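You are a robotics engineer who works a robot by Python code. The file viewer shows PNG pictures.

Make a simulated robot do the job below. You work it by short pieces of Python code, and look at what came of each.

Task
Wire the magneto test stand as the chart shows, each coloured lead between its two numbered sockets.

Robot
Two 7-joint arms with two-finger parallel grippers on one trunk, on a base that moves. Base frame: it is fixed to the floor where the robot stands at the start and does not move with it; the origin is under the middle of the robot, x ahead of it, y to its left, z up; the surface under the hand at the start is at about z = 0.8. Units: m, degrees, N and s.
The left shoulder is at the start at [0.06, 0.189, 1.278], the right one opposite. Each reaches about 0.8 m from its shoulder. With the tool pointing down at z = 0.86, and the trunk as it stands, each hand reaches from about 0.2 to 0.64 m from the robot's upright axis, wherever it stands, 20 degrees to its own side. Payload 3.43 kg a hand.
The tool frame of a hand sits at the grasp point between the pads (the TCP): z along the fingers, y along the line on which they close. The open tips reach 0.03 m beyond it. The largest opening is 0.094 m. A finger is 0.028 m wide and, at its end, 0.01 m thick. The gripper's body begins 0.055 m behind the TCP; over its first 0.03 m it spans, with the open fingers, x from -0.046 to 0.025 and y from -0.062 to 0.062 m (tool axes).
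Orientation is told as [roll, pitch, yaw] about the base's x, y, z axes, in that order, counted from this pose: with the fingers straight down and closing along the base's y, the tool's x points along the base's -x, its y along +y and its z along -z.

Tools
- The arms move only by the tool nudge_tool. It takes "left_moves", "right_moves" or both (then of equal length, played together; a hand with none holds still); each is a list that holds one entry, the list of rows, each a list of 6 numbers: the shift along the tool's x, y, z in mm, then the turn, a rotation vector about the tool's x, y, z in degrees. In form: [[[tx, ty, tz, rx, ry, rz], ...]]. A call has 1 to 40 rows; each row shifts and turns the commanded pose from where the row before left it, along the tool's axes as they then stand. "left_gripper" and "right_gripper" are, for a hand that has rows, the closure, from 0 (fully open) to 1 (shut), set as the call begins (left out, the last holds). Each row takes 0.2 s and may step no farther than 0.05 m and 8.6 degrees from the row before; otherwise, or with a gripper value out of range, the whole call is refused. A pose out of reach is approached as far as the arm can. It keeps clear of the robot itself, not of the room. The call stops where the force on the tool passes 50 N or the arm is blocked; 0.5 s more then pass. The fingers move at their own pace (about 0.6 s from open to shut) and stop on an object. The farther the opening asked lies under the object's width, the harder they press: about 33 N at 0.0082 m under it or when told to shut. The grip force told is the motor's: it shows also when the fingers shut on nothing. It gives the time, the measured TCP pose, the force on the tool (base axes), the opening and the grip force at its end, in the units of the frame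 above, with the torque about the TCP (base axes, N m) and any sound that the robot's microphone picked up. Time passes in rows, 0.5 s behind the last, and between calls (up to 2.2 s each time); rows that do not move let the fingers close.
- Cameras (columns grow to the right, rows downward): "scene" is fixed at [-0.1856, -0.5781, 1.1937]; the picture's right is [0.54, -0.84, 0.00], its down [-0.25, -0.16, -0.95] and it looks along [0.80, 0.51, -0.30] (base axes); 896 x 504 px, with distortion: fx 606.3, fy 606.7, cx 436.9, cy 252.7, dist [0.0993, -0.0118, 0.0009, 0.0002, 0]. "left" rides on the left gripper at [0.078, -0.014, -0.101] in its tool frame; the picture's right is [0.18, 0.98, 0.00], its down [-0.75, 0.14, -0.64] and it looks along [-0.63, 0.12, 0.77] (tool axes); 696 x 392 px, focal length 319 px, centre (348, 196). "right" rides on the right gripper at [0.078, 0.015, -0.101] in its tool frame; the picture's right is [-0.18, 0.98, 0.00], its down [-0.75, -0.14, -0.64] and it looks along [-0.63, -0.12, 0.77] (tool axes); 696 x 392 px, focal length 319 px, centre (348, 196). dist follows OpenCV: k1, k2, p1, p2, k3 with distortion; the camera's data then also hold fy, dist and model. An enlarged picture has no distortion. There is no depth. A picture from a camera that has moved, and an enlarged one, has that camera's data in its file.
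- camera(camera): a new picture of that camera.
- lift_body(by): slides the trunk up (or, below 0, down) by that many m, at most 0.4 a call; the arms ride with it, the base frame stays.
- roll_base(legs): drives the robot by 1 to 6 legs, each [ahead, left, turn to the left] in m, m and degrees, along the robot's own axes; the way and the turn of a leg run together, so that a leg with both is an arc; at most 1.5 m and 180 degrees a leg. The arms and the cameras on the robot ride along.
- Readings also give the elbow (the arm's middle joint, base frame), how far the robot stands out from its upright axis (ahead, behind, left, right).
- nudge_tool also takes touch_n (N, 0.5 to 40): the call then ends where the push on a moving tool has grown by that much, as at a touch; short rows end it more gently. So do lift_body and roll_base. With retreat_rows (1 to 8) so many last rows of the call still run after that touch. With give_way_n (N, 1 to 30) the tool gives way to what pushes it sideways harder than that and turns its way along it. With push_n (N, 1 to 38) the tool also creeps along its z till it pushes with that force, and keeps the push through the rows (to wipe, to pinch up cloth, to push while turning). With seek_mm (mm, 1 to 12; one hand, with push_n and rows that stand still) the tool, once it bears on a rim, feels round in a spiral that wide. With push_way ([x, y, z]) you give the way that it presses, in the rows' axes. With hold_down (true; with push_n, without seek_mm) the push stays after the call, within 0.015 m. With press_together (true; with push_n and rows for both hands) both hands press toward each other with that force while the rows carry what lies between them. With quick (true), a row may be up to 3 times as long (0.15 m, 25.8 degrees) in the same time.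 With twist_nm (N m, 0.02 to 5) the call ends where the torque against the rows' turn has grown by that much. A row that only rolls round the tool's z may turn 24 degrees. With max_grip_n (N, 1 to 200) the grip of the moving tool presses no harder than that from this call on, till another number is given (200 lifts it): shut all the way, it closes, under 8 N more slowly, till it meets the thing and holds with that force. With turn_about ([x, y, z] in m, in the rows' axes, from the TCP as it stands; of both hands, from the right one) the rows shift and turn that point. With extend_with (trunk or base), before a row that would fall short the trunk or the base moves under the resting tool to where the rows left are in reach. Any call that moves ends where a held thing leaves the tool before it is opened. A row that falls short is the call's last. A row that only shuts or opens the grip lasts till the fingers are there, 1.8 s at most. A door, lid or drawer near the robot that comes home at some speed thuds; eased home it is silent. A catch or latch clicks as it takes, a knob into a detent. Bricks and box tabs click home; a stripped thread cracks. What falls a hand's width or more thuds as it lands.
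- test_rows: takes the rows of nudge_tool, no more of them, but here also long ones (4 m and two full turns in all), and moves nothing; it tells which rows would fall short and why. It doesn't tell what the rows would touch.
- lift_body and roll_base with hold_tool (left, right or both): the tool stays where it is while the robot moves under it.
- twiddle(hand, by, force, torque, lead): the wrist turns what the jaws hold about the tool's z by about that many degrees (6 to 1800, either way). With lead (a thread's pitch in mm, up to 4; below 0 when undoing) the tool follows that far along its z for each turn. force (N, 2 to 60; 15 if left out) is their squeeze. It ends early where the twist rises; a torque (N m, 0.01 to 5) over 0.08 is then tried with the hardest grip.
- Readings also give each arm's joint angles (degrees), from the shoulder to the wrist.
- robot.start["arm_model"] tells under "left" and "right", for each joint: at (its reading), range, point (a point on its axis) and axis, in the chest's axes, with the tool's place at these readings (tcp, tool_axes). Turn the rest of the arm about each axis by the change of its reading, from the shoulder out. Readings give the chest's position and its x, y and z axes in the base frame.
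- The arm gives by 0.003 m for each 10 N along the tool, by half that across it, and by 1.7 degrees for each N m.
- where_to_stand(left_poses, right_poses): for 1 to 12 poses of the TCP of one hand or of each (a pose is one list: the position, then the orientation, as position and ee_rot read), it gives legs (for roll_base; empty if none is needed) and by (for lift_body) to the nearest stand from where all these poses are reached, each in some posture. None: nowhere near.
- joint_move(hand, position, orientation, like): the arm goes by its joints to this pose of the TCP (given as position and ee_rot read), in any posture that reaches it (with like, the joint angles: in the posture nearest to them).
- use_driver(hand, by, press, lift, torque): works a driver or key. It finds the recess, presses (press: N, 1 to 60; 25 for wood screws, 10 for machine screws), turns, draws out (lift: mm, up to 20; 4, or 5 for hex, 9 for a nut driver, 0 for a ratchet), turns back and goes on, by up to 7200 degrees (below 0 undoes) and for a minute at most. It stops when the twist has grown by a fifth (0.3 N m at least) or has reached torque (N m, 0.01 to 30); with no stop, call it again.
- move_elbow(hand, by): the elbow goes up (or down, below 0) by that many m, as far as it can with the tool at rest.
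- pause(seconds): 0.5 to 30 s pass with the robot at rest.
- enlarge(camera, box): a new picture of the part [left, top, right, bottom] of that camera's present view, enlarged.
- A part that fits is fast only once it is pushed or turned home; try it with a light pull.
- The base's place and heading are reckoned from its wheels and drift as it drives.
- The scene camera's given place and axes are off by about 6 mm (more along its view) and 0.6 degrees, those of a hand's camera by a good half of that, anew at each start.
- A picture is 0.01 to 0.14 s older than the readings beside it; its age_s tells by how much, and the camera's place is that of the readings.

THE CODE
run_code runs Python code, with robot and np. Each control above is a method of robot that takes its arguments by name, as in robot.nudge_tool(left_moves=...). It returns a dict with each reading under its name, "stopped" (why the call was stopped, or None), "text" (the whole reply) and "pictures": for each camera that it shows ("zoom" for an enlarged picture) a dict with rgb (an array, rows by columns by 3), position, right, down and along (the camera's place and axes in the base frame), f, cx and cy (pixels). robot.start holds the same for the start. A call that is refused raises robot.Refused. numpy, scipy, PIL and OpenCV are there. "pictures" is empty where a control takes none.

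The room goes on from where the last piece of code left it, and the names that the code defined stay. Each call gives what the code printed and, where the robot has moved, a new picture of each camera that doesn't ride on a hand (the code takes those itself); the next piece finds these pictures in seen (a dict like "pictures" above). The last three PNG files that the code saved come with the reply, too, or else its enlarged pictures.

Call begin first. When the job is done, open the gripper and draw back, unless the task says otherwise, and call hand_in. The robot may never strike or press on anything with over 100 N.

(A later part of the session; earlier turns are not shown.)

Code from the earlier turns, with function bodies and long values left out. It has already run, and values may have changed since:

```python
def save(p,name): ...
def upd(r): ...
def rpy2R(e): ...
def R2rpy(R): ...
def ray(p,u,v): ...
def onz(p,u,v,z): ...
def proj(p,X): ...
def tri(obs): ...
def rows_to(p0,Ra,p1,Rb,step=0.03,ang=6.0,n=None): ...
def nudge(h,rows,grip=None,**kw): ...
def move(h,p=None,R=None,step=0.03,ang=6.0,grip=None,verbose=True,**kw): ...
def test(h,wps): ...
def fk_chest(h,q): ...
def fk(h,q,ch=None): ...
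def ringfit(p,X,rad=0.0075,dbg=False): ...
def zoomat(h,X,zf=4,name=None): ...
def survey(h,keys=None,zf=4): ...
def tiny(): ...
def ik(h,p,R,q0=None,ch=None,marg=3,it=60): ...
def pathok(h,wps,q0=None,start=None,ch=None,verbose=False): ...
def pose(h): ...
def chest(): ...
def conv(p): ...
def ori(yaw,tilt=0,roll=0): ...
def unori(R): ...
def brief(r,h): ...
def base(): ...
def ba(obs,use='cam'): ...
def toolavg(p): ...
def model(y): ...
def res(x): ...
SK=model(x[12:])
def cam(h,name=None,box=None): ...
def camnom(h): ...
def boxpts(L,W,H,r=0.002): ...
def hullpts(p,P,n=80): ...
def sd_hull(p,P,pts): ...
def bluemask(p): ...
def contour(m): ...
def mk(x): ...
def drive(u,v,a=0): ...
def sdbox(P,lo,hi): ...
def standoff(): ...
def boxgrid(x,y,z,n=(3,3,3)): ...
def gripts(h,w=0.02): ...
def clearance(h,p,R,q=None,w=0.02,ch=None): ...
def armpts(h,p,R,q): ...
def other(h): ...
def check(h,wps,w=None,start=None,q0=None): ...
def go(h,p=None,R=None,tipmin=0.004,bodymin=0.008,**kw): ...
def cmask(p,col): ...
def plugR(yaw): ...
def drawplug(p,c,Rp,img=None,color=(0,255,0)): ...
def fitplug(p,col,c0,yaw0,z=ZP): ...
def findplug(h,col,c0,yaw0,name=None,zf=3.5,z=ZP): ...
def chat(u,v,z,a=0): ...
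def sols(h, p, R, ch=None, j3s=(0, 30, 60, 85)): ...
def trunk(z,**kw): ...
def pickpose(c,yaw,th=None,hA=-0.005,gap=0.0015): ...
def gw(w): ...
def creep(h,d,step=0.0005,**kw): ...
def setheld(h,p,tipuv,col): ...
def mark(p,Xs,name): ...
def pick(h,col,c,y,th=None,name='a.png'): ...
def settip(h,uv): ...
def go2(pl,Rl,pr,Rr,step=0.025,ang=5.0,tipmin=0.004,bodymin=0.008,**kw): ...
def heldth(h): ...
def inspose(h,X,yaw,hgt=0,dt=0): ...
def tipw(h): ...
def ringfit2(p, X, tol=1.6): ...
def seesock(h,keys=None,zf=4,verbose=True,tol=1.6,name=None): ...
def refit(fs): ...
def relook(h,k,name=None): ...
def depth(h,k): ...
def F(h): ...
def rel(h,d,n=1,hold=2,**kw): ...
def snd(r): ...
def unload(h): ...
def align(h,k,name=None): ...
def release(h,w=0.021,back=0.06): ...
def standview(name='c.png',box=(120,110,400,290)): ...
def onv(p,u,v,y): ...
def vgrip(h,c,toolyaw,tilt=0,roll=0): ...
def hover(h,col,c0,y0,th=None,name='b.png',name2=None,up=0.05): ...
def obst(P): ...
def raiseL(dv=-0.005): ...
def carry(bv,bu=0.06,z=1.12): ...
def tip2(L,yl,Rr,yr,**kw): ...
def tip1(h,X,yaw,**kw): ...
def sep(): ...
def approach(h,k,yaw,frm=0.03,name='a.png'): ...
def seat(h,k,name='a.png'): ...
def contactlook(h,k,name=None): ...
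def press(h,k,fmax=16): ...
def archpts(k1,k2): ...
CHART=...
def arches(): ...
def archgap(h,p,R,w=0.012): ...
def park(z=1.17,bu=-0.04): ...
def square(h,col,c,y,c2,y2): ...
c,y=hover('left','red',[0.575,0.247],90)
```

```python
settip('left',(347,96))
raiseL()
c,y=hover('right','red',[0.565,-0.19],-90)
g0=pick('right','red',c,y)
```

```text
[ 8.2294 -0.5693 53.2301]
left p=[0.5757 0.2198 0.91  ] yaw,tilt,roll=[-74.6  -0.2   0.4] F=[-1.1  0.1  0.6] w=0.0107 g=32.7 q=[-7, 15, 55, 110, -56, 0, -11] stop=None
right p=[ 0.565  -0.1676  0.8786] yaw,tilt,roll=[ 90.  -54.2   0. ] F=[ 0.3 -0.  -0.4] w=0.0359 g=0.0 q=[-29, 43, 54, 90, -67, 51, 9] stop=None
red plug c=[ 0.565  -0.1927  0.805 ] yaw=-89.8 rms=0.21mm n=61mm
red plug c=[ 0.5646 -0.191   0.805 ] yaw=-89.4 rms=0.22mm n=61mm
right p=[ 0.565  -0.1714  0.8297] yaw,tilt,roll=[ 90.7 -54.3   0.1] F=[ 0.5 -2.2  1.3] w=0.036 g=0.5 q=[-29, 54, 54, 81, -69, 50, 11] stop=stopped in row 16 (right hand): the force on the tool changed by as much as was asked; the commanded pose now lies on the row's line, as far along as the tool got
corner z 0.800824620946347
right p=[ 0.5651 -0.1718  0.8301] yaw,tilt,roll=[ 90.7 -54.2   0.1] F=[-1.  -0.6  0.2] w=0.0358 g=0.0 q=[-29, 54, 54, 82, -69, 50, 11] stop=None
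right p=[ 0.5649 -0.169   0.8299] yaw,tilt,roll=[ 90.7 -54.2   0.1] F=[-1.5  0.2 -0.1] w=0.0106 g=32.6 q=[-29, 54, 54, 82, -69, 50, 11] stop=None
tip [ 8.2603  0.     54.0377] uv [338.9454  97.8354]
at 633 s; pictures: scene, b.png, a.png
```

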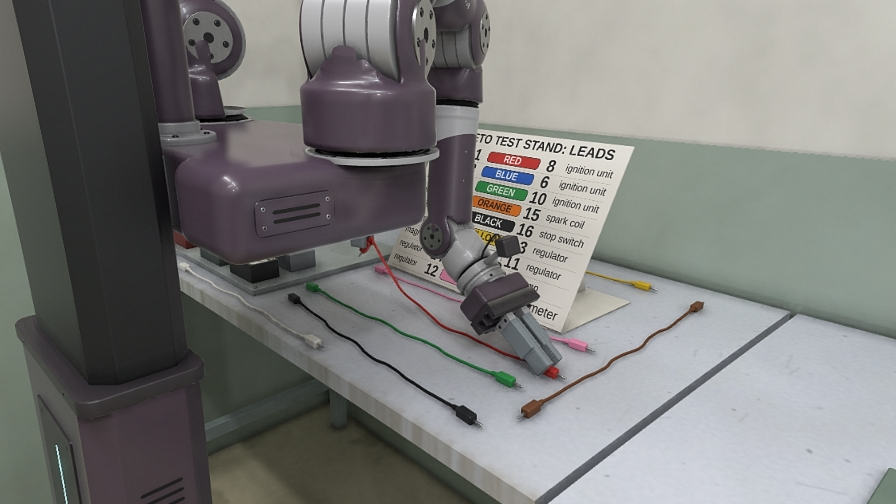

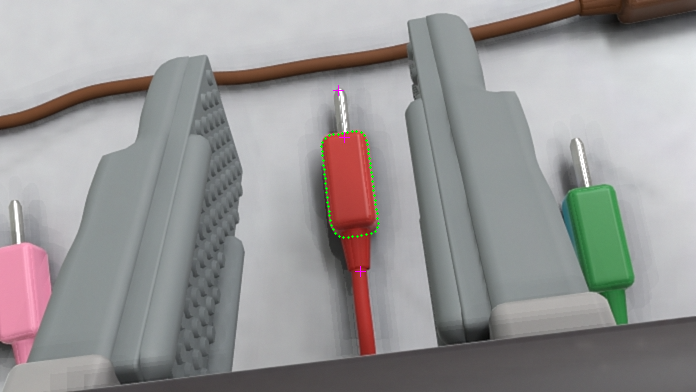

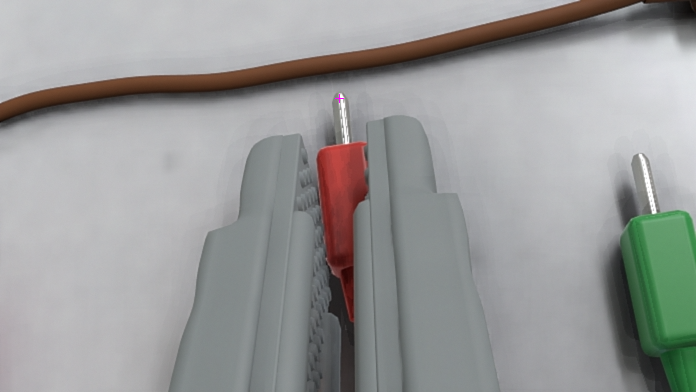

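```python
settip('right',(341,93))
def carry(bv,bu=0.02,z=1.16):
    p_,R_=pose('right');go('right',p_+[0,0.005,0.04],tipmin=-1,step=0.012,verbose=False)
    b=base();u=p_[0]
    go('right',[u,p_[1]+0.08,0.93],ori(75,0),verbose=False)
    u=max(min(u,b[0]+0.33),b[0]+0.30)
    go2([u,b[1]+0.14,1.0],ori(-60,0),[u,b[1]-0.14,1.0],ori(60,0))
    drive(bu,b[1]);trunk(1.34);b=base()
    go2([b[0]+0.40,b[1]+0.125,z],ori(-11,5),[b[0]+0.40,b[1]-0.125,z],ori(11,5))
    go2([b[0]+0.41,b[1]+0.122,z],ori(-11,36),[b[0]+0.41,b[1]-0.122,z],ori(11,36))
    drive(bu,bv)
carry(0.62)
standview('a.png',(40,0,400,260))
```

```text
[ 8.8755  0.5589 54.891 ]
left p=[0.5764 0.201  0.9987] yaw,tilt,roll=[-59.8  -0.1  -0.5] F=[-0.2  0.3 -0.1] w=0.0107 g=33.1 q=[-11, 4, 44, 119, 1, 13, -49] stop=None
right p=[ 0.576  -0.0778  0.9989] yaw,tilt,roll=[60.2 -0.   0. ] F=[-0.6  0.5 -0.7] w=0.0105 g=33.4 q=[-12, 20, 19, 135, 0, 6, -49] stop=None
base [ 0.0163  0.0632 -0.2   ] None
chest z 1.3399 None
left p=[0.4149 0.1884 1.1615] yaw,tilt,roll=[-10.8   5.    0. ] F=[ 0.2  0.4 -0.8] w=0.0107 g=32.8 q=[-10, 10, 34, 107, 0, 24, 0] stop=None
right p=[ 0.4163 -0.0601  1.1619] yaw,tilt,roll=[11.1  5.   0.1] F=[-0.7  0.1  0.7] w=0.0105 g=33.2 q=[-11, 24, 10, 121, 0, 20, 0] stop=None
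left p=[0.4282 0.1869 1.1584] yaw,tilt,roll=[-10.9  36.   -0.2] F=[ 0.   0.  -0.4] w=0.0107 g=33.5 q=[-10, 2, 42, 123, -1, -24, 1] stop=None
right p=[ 0.4258 -0.0588  1.1597] yaw,tilt,roll=[11.1 36.2  0. ] F=[-0.5 -0.2 -0.7] w=0.0105 g=33.3 q=[-11, 15, 24, 135, 0, -29, 0] stop=None
base [ 0.0222  0.6212 -0.3   ] None
at 653 s; pictures: scene, a.png
```

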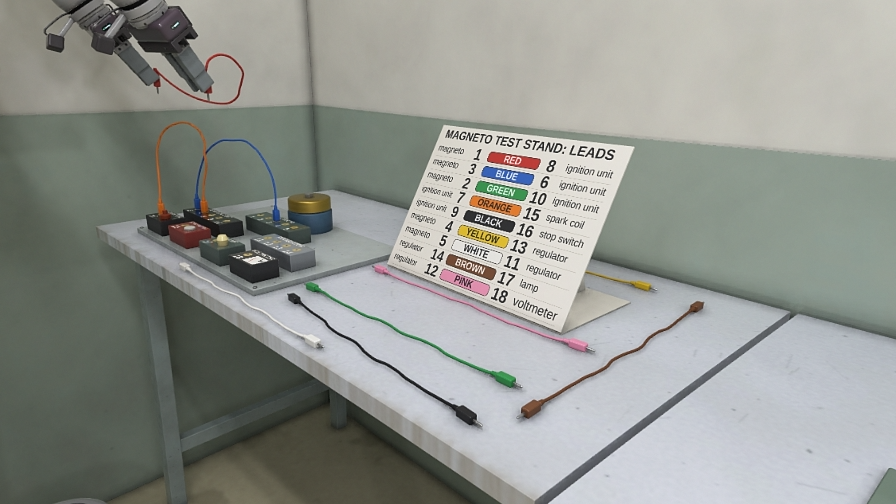

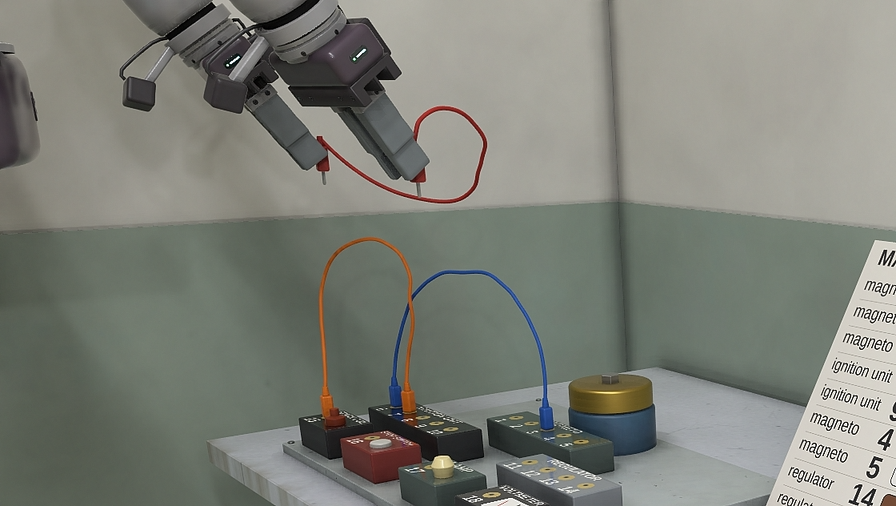

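```python
tip2([0.43,0.72,0.40],-8,[0.43,0.50,0.13],10,step=0.012);sep()
upd(robot.pause(seconds=1))
standview('a.png',(40,0,400,260))
tip2([0.43,0.735,0.27],-8,[0.43,0.49,0.20],10,step=0.012);sep()
upd(robot.pause(seconds=1))
standview('b.png',(40,0,400,260))
```

```text
left p=[0.405  0.7255 1.2923] yaw,tilt,roll=[-8.1 36.2  0.1] F=[-0.1  0.6 -0.7] w=0.0107 g=32.9 q=[-18, 0, -3, 148, 80, -6, -71] stop=None
right p=[0.4056 0.4954 1.0254] yaw,tilt,roll=[10. 36.  0.] F=[-0.3 -0.1  0. ] w=0.0105 g=32.5 q=[-12, 40, 39, 120, 1, -55, 1] stop=None
hand gap 0.128 tips [0.429 0.721 1.244] [0.43  0.5   0.976]
left p=[0.4055 0.739  1.1609] yaw,tilt,roll=[-8.1 36.5 -0.2] F=[ 0.6  0.2 -0.4] w=0.0107 g=32.8 q=[-15, -8, 57, 120, 10, -25, -3] stop=None
right p=[0.4049 0.4853 1.0954] yaw,tilt,roll=[10.  35.6 -0.2] F=[-0.6 -0.7 -0.2] w=0.0105 g=33.3 q=[-10, 26, 37, 128, 0, -47, 0] stop=None
hand gap 0.137 tips [0.43  0.735 1.113] [0.429 0.49  1.046]
at 661 s; pictures: scene, a.png, b.png
```

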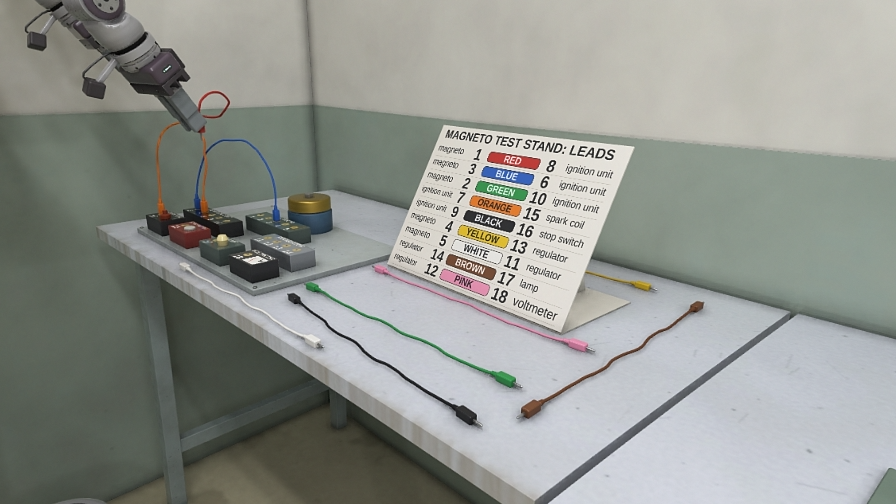

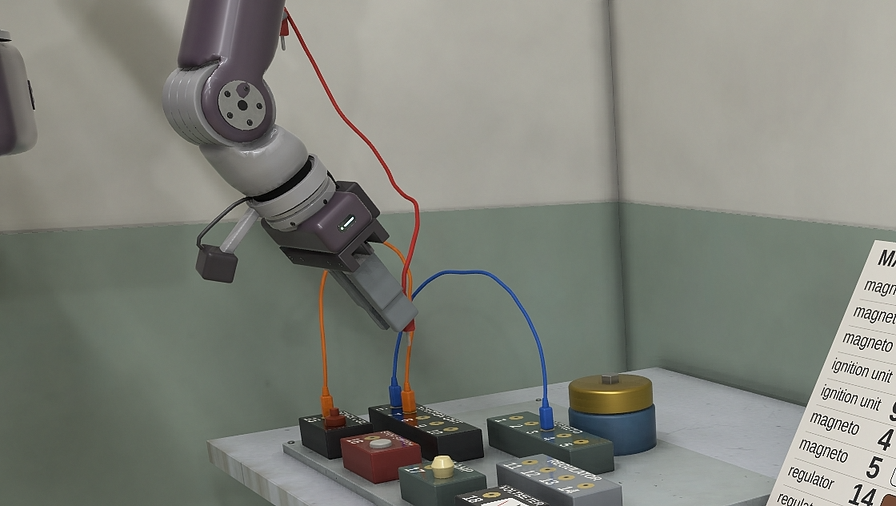

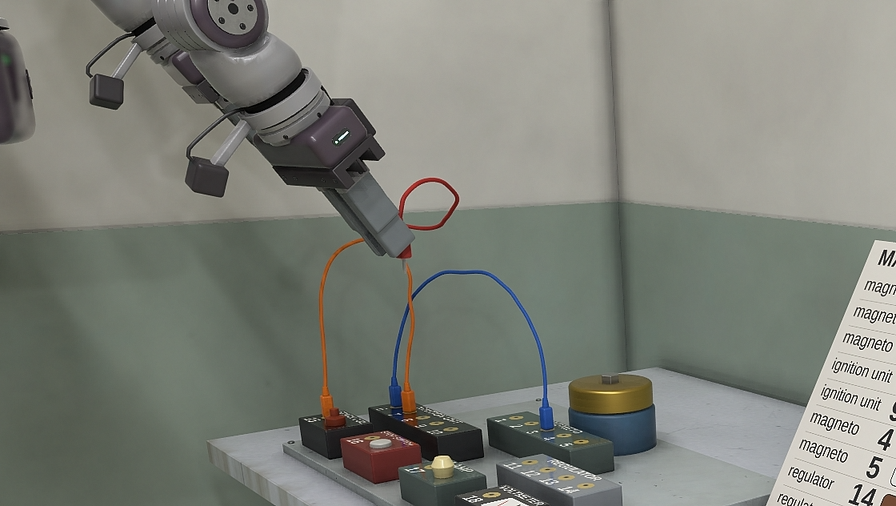

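```python
cam('scene','a.png',box=[140,110,300,230])
cam('right','b.png');cam('left','c.png')
```

```text
at 661 s; pictures: a.png, b.png, c.png
```

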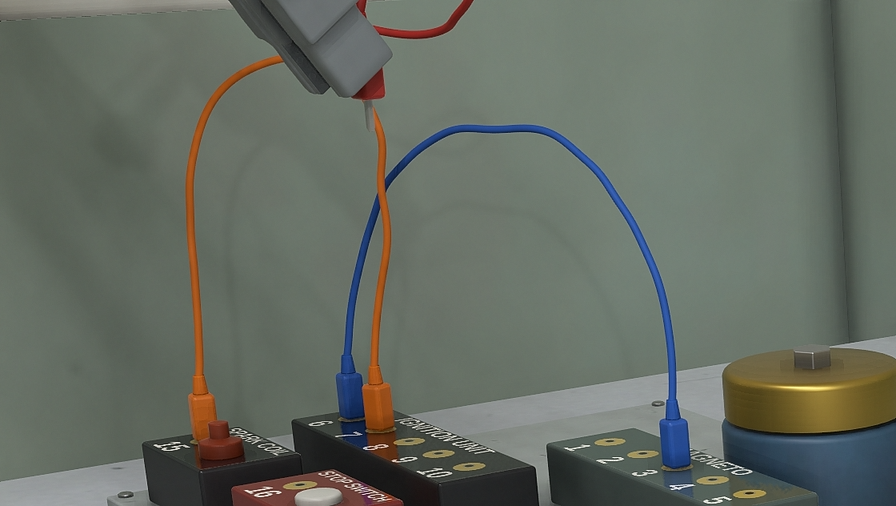

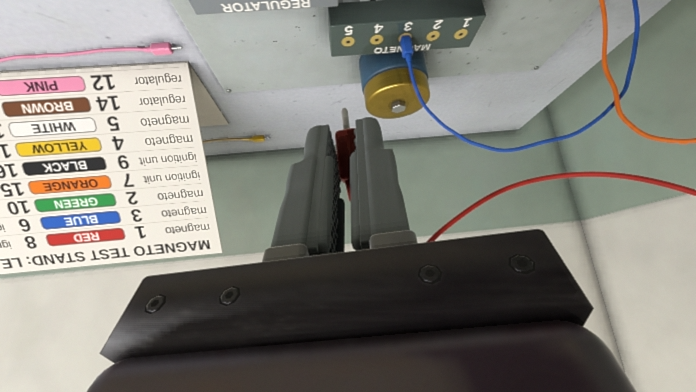

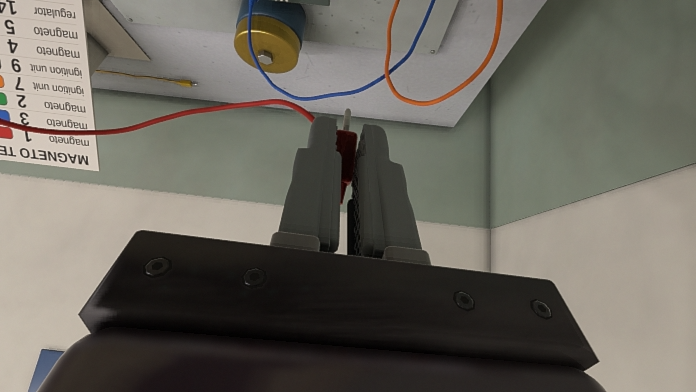

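```python
tip2([0.41,0.74,0.07],-5,[0.45,0.565,0.06],20,step=0.012);sep()
upd(robot.pause(seconds=1))
refit([seesock('left',[8,9,10,1,2,16]),seesock('right',[8,9,10,1,2,4,5])])
cam('left','a.png');cam('right','b.png');standview('c.png',(100,80,380,280))
print(archgap('right',*inspose('right',SK[1],20,0.02)),archgap('right',*inspose('right',SK[1],20,-0.014)),archgap('left',*inspose('left',SK[8],25,0.02)),archgap('left',*inspose('left',SK[8],25,-0.014)))
```

```text
left p=[0.3834 0.7428 0.9631] yaw,tilt,roll=[-4.8 36.3  0.3] F=[-0.6 -0.2  0.2] w=0.0107 g=32.8 q=[-18, 31, 76, 88, 10, -51, 4] stop=None
right p=[0.4268 0.5569 0.9532] yaw,tilt,roll=[19.6 35.7 -0.1] F=[ 0.2  0.1 -0.4] w=0.0105 g=33.3 q=[-20, 54, 41, 100, 0, -51, 0] stop=None
hand gap 0.072 tips [0.408 0.74  0.915] [0.45  0.566 0.903]
left {1: ([-1.9, 0.6], 8.28, 1.0), 2: ([-2.0, 1.2], 8.66, 0.92), 4: ([-2.6, 2.0], 8.14, 1.0), 8: ([-0.6, 0.2], 8.47, 0.88), 9: ([-0.7, 0.2], 8.43, 1.0), 10: ([-0.9, 0.4], 8.4, 1.0), 16: ([-0.1, -0.0], 7.93, 1.0)}
right {1: ([-0.5, -1.2], 8.15, 1.0), 4: ([-0.4, -0.8], 8.39, 0.83), 5: ([-0.3, -0.7], 8.19, 1.0), 8: ([0.1, -1.5], 8.35, 1.0), 9: ([0.1, -1.3], 8.42, 1.0), 10: ([0.2, -1.1], 8.39, 1.0), 11: ([0.2, -0.3], 7.99, 0.75)}
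stand offset [ 1.4 -1.1] rot 0.2 rms [0.86 0.98]
{'blue': (3, 'box')} {'blue': (11, 'body')} {'orange': (22, 'tip')} {'orange': (21, 'tip')}
at 666 s; pictures: scene, a.png, b.png, c.png
```

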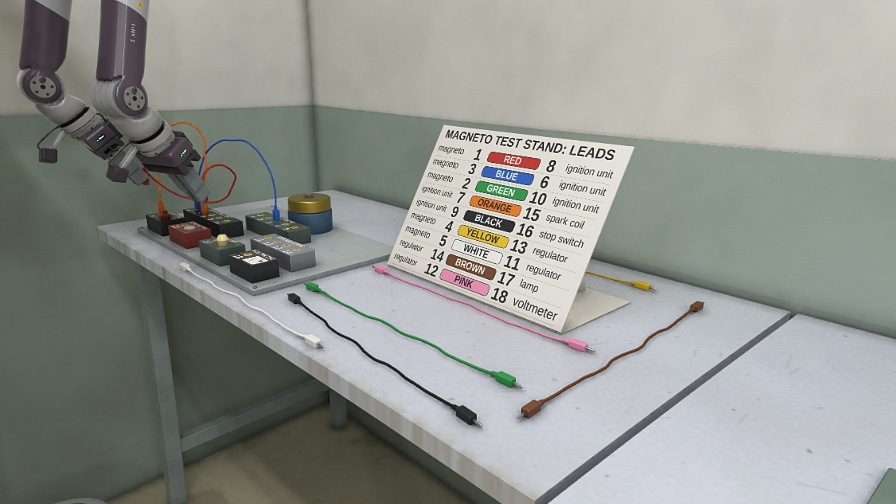

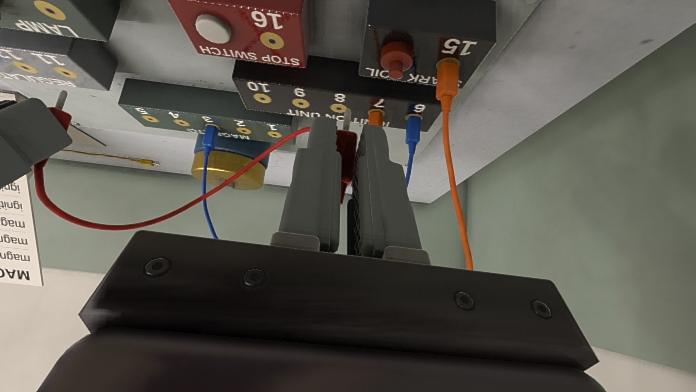

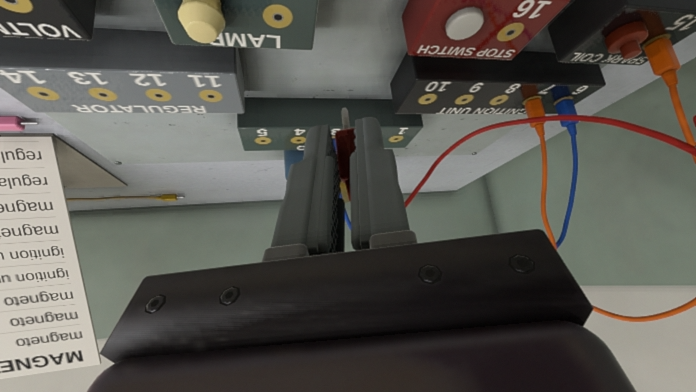

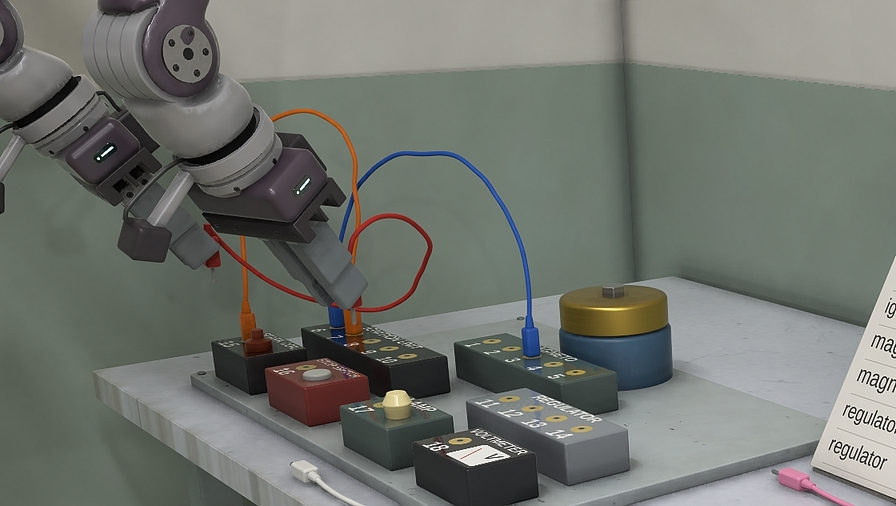

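```python
tip1('right',[0.52,0.625,0.03],20,step=0.012);sep()
tip1('right',[0.58,0.65,0.018],20,step=0.008,touch_n=4);sep()
upd(robot.pause(seconds=1))
cam('left','a.png');cam('right','b.png');standview('c.png',(100,80,380,280))
```

```text
right p=[0.4964 0.6156 0.9254] yaw,tilt,roll=[20.4 35.7  0.1] F=[-0.7  0.   0.6] w=0.0105 g=32.9 q=[-26, 64, 32, 84, 5, -35, 0] stop=None
hand gap 0.052 tips [0.409 0.741 0.915] [0.519 0.625 0.876]
right p=[0.5573 0.6415 0.9122] yaw,tilt,roll=[19.7 36.   0.2] F=[-0.1 -0.  -0.6] w=0.0105 g=33.1 q=[-25, 73, 24, 70, 7, -23, -2] stop=None
hand gap 0.069 tips [0.409 0.741 0.915] [0.581 0.651 0.863]
at 672 s; pictures: scene, a.png, b.png, c.png
```

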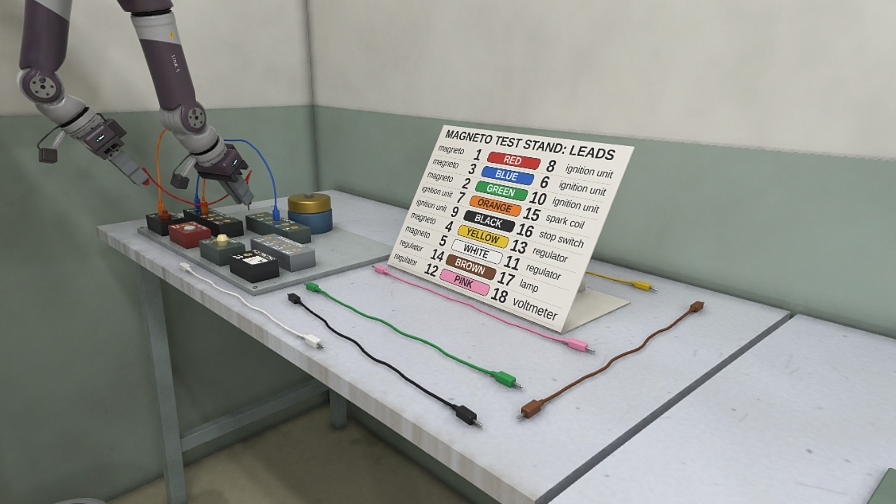

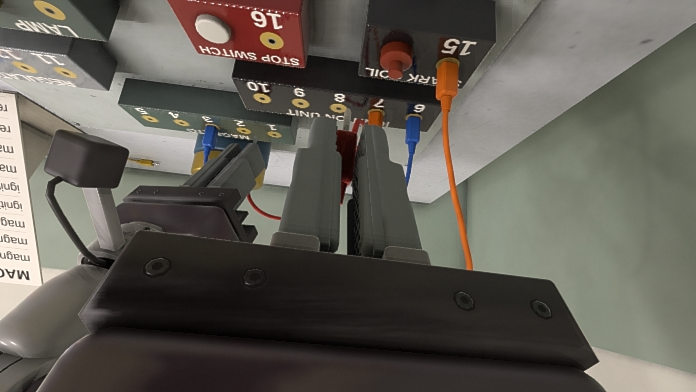

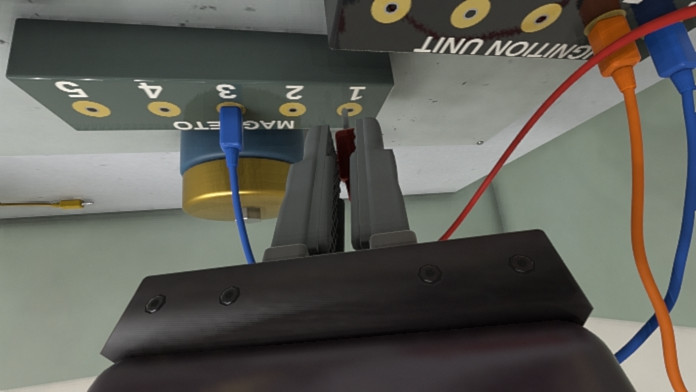

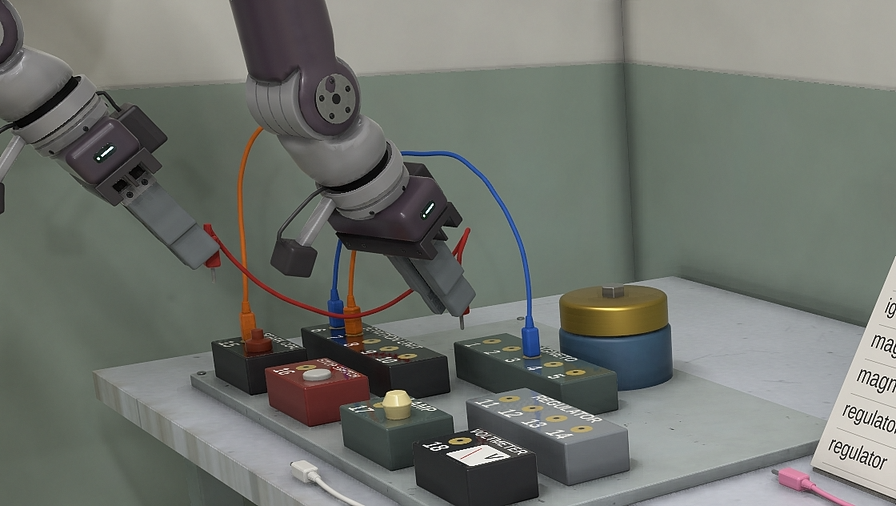

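```python
def approach(h,k,yaw,frm=0.03,name='a.png',hs=(0.03,0.018)):
    d=np.array([np.cos(np.radians(yaw)),np.sin(np.radians(yaw)),0])
    if frm:go(h,*inspose(h,SK[k]-d*frm,yaw,hs[0]),step=0.015,verbose=False)
    go(h,*inspose(h,SK[k],yaw,hs[1]),step=0.008,verbose=False,touch_n=4)
    go(h,*inspose(h,SK[k],yaw,0.008),step=0.005,touch_n=4)
    upd(robot.pause(seconds=0.5))
    align(h,k,name)
approach('right',1,20,frm=0,hs=(0,0.012),name='b.png')
ok=seat('right',1)
standview('c.png',(100,80,380,280))
```

```text
right p=[0.5889 0.651  0.9067] yaw,tilt,roll=[20.3 35.6  0.2] F=[ 0.4 -0.1 -0.2] w=0.0105 g=32.8 q=[-24, 80, 19, 62, 8, -16, -4] stop=None
right 1 socket-tip mm [-0.55 -0.85 -8.18] ring r 8.06 1.0 vs map [0.61 0.09]
right 1 socket-tip mm [ 1.75  0.79 -6.21] ring r 8.17 1.0 vs map [ 1.89 -1.04]
-0.6:(0,-1,0) -0.5:(0,0,0) -0.0:(-0,1,-1) 0.1:(1,0,1) 0.4:(-0,2,3) 2.4:(3,1,1) 3.8:(1,2,2) 4.5:(1,1,3) 7.1:(1,2,2) 8.6:(1,0,3) 6.9:(0,0,5) 9.6:(-2,1,7) 9.7:(1,1,8) 9.5:(-2,1,9) 9.6:(1,-1,10) 12.0:(-0,1,7) 12.1:(1,0,8)['heard: snap'] 13.9:(2,-0,8) 14.5:(-1,2,9) 14.8:(-1,-0,12) 14.8:(-1,-1,11) 14.8:(-0,-1,13) 14.7:(-2,-1,16)
right 1 seated snap True tip-map [  1.8   0.8 -14.7]
unloaded [0.2 0.1 1.1]
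at 697 s; pictures: scene, b.png, a.png, c.png
```

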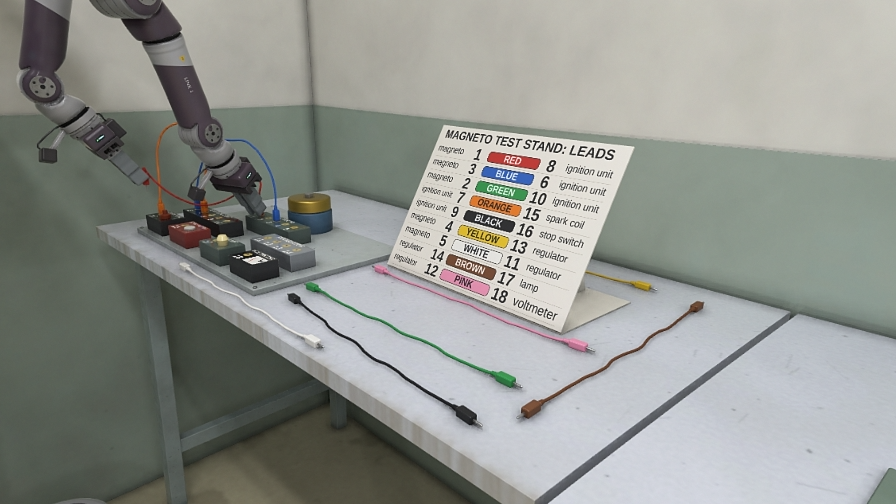

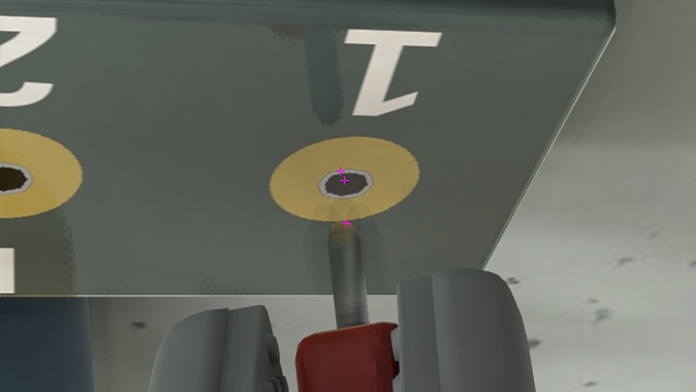

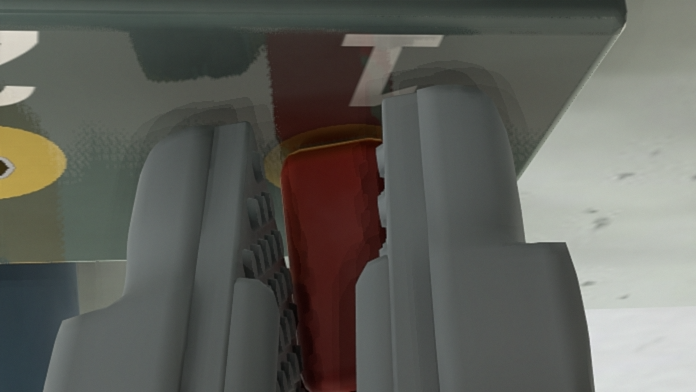

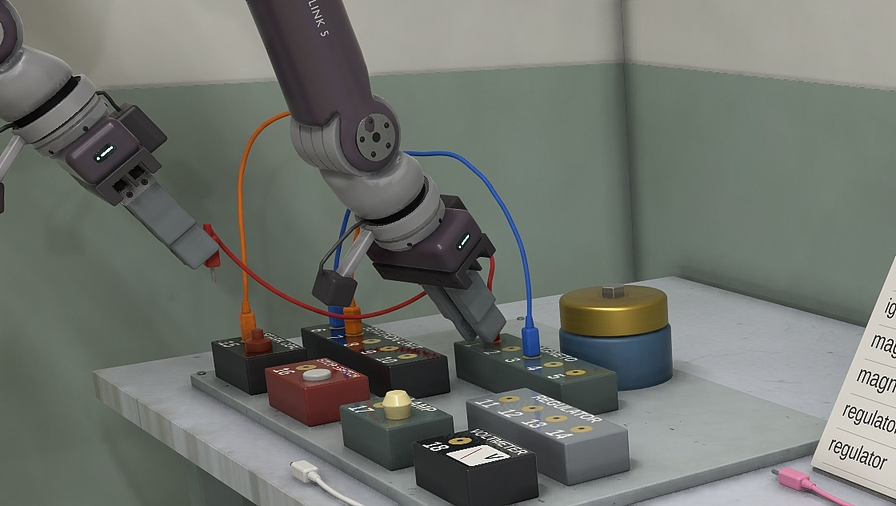

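```python
release('right',w=0.021,back=0.05)
p_,R_=pose('right');go('right',p_+[-0.07,-0.06,0.03],step=0.015,verbose=False)
go('right',[0.43,0.43,1.10],ori(0,36))
tip1('left',[0.45,0.705,0.04],22,step=0.012)
tip1('left',[0.495,0.72,0.025],22,step=0.01)
upd(robot.pause(seconds=1))
cam('left','a.png');standview('c.png',(100,80,380,280))
```

```text
right p=[0.5913 0.652  0.8803] yaw,tilt,roll=[20.3 35.5  0. ] F=[ 0.3 -0.   0.4] w=0.021 g=0.0 q=[-24, 86, 17, 56, 10, -15, -6] stop=None
right p=[0.5627 0.6426 0.92  ] yaw,tilt,roll=[20.3 35.5  0. ] F=[-0.  -0.6  0.2] w=0.021 g=0.1 q=[-25, 72, 24, 70, 7, -22, -3] stop=None []
right p=[0.4267 0.4309 1.0991] yaw,tilt,roll=[ 0.1 36.1  0.4] F=[-0.3 -0.5 -0.3] w=0.021 g=0.1 q=[0, 22, 40, 124, -1, -41, 0] stop=None
left p=[0.4243 0.6952 0.9331] yaw,tilt,roll=[22.  36.4 -0.3] F=[ 0.3 -0.1 -0.3] w=0.0107 g=32.8 q=[-34, 47, 61, 75, 53, -38, 5] stop=None
left p=[0.4724 0.7134 0.9173] yaw,tilt,roll=[22.  36.2 -0.2] F=[ 0.7  1.1 -0.8] w=0.0107 g=33.3 q=[-27, 54, 56, 68, 51, -35, -2] stop=None
at 709 s; pictures: scene, a.png, c.png
```

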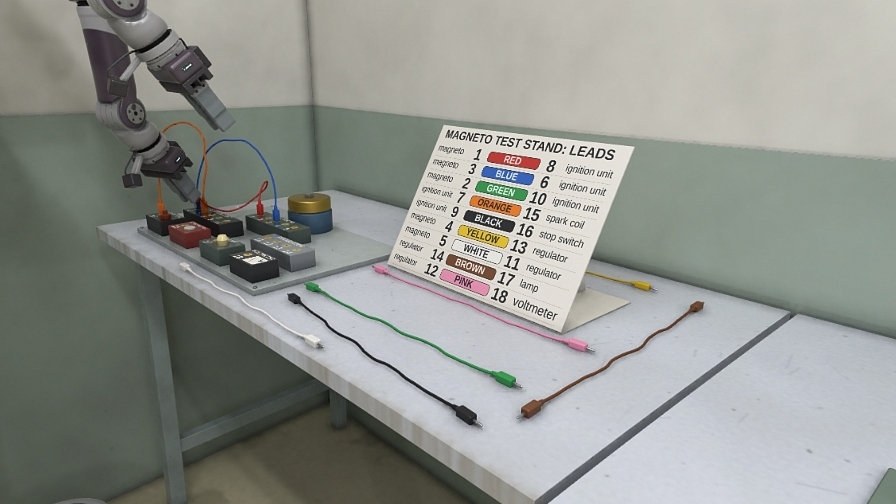

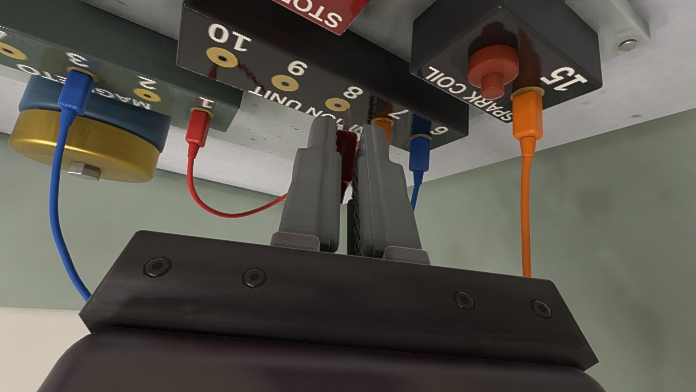

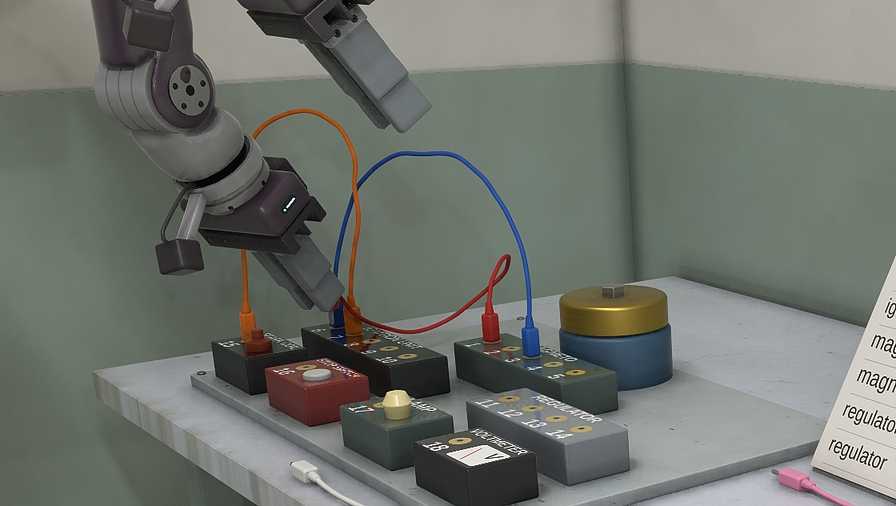

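```python
approach('left',8,22,frm=0,hs=(0,0.016),name='b.png')
standview('c.png',(150,150,330,270))
```

```text
left p=[0.5091 0.7244 0.9034] yaw,tilt,roll=[22.  36.5  0.6] F=[-0.5 -0.9 -0.8] w=0.0107 g=32.9 q=[-23, 60, 50, 63, 52, -32, -9] stop=None
left 8 socket-tip mm [  3.27  -0.21 -10.01] ring r 8.18 1.0 vs map [3.44 0.38]
left 8 socket-tip mm [ 2.41  1.5  -4.33] ring r 8.27 1.0 vs map [ 3.56 -0.14]
at 714 s; pictures: scene, b.png, c.png
```

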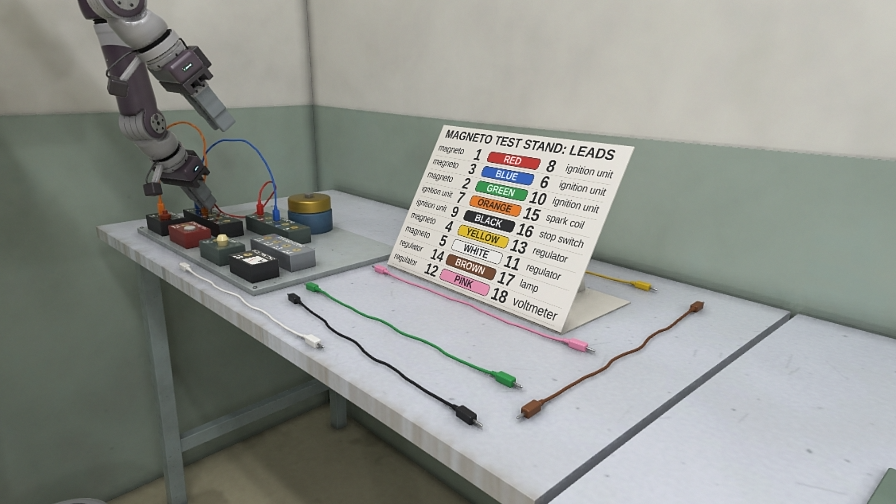

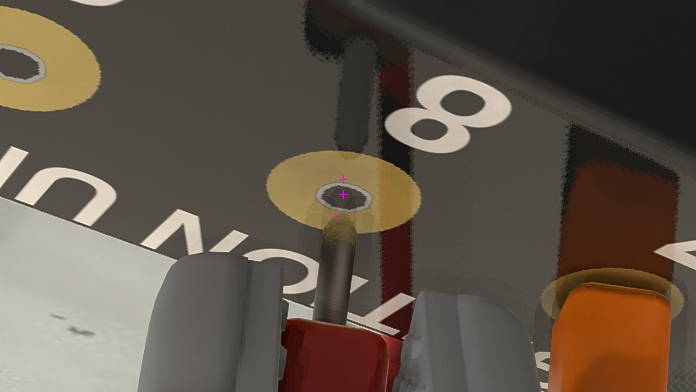

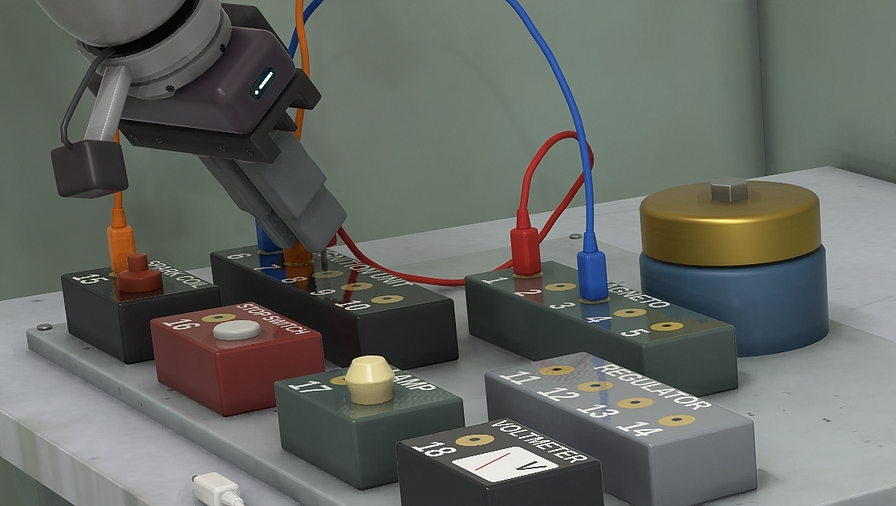

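```python
if seat('left',8):
    release('left',w=0.019,back=0.05)
    p_,R_=pose('left');go('left',p_+[-0.05,-0.035,0.02],step=0.015,verbose=False)
    cam('left','b.png')
standview('c.png',(100,80,380,280))
```

```text
-0.8:(-0,-0,-0) -0.2:(0,-0,-0) 0.7:(-0,-0,1) 1.2:(1,0,-0) 1.3:(2,2,2) 1.9:(2,-1,1) 2.9:(1,-3,2) 4.3:(0,-0,3) 5.2:(1,-0,2) 7.2:(1,2,3) 7.7:(1,-0,4) 8.6:(1,1,7) 9.1:(-1,1,8) 10.1:(-2,1,9) 10.4:(-2,2,11) 13.3:(0,-1,7) 13.2:(1,1,8)['heard: snap'] 13.4:(1,-0,7) 13.6:(-0,1,11) 13.6:(-1,0,13) 13.4:(-1,1,16)
left 8 seated snap True tip-map [  2.8  -0.5 -13.4]
unloaded [-0.3 -1.4 -0.5]
left p=[0.5114 0.7246 0.8786] yaw,tilt,roll=[21.9 36.4  0.5] F=[-0.6  0.   0.4] w=0.019 g=0.1 q=[-22, 66, 48, 59, 52, -32, -9] stop=None
left p=[0.4848 0.7138 0.9206] yaw,tilt,roll=[21.9 36.4  0.5] F=[0.8 0.  0.3] w=0.019 g=0.1 q=[-26, 55, 53, 69, 53, -34, -5] stop=None []
at 738 s; pictures: scene, a.png, b.png, c.png
```

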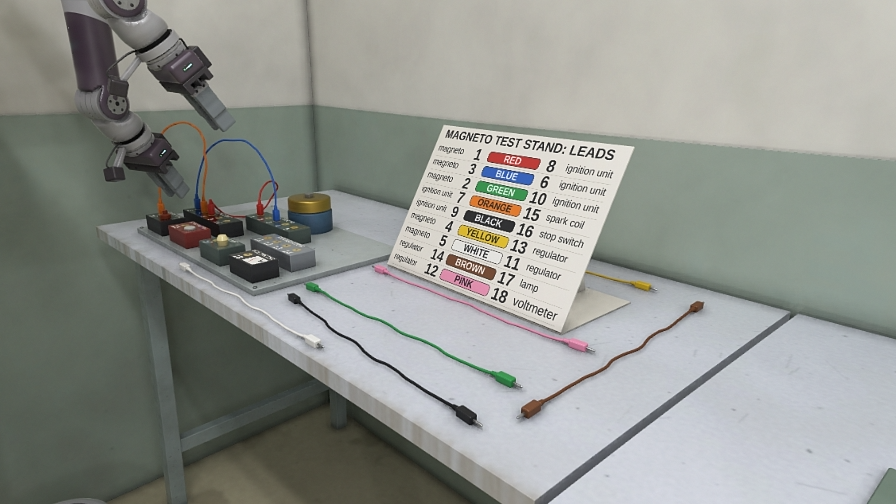

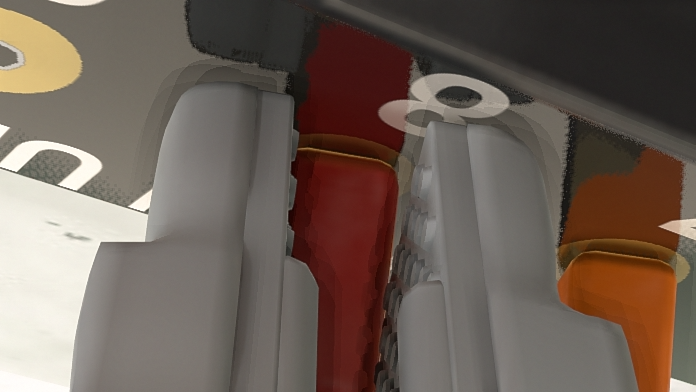

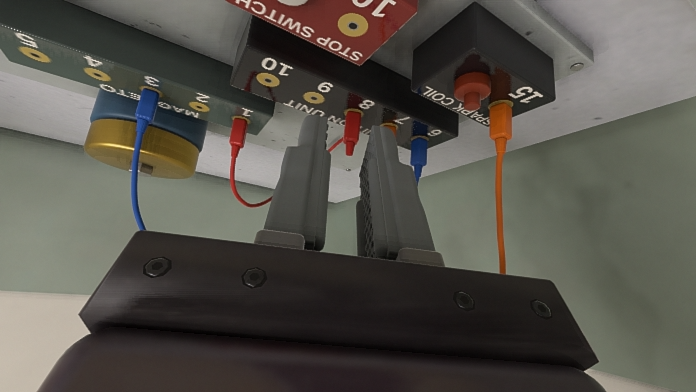

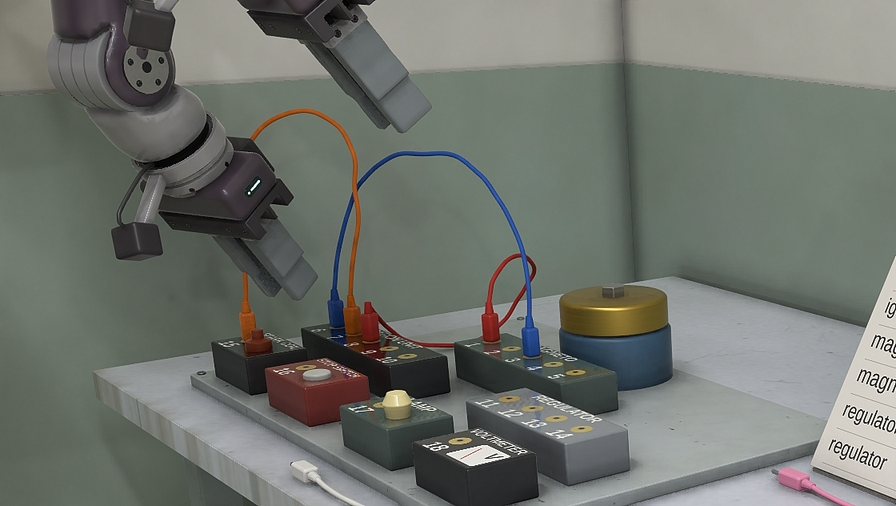

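```python
del CHART['red']
def topick(bu,bv=0.065):
    park();drive(min(bu,0.12),bv)
    b=base();go2([b[0]+0.30,b[1]+0.2,1.13],ori(0,0),[b[0]+0.29,b[1]-0.24,1.13],ori(0,0))
    trunk(1.21);drive(bu,bv)
topick(0.225)
c,y=hover('left','green',[0.504,0.271],90)
g0=pick('left','green',c,y)
```

```text
base [-0.0417  0.6209 -0.3   ] None
left p=[0.2703 0.8215 1.1679] yaw,tilt,roll=[-0.   0.1 -0.2] F=[0.1 0.8 0.3] w=0.019 g=0.1 q=[3, -5, 42, 120, 0, 23, -3] stop=None
right p=[0.267  0.4201 1.1696] yaw,tilt,roll=[ 0.2 -0.   0.3] F=[-0.9 -0.  -0.3] w=0.021 g=0.1 q=[3, 8, 22, 132, 1, 18, -4] stop=None
base [ 0.1167  0.0649 -0.2   ] None
left p=[0.4171 0.2667 1.1302] yaw,tilt,roll=[ 0.2  0.2 -0.1] F=[ 0.1  0.4 -0.2] w=0.019 g=0.0 q=[4, -1, 48, 119, 1, 14, -4] stop=None
right p=[ 0.4063 -0.1757  1.1331] yaw,tilt,roll=[-0.1  0.1  0.1] F=[ 0.4 -0.1  0.1] w=0.021 g=0.0 q=[12, 12, 28, 132, 1, 8, -13] stop=None
chest z 1.2099 None
base [ 0.2284  0.0668 -0.1   ] None
left p=[0.5034 0.25   0.8791] yaw,tilt,roll=[-89.7 -53.9   0. ] F=[-1.3 -0.  -0.6] w=0.0358 g=0.1 q=[-38, 42, 57, 86, -54, 51, 4] stop=None
green plug c=[0.5026 0.2749 0.805 ] yaw=90.1 rms=0.22mm n=64mm
green plug c=[0.5014 0.2749 0.805 ] yaw=90.4 rms=0.18mm n=65mm
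left p=[0.5023 0.254  0.8293] yaw,tilt,roll=[-89.6 -53.8   0.2] F=[ 0.2  0.1 -0.5] w=0.0358 g=0.1 q=[-37, 52, 57, 77, -56, 50, 7] stop=stopped in row 14 (left hand): the force on the tool changed by as much as was asked; the commanded pose now lies on the row's line, as far along as the tool got
corner z 0.8002846284776798
left p=[0.5025 0.2539 0.8298] yaw,tilt,roll=[-89.6 -53.8   0.2] F=[0.1 0.1 0.6] w=0.0358 g=0.0 q=[-37, 52, 57, 77, -56, 50, 7] stop=None
left p=[0.5032 0.254  0.8313] yaw,tilt,roll=[-89.7 -53.8   0.1] F=[-1.   0.7 -0.3] w=0.0107 g=32.6 q=[-37, 52, 57, 77, -56, 50, 6] stop=None
tip [ 7.6232  0.     54.2843] uv [349.1076  96.9791]
at 771 s; pictures: scene, b.png, a.png
```

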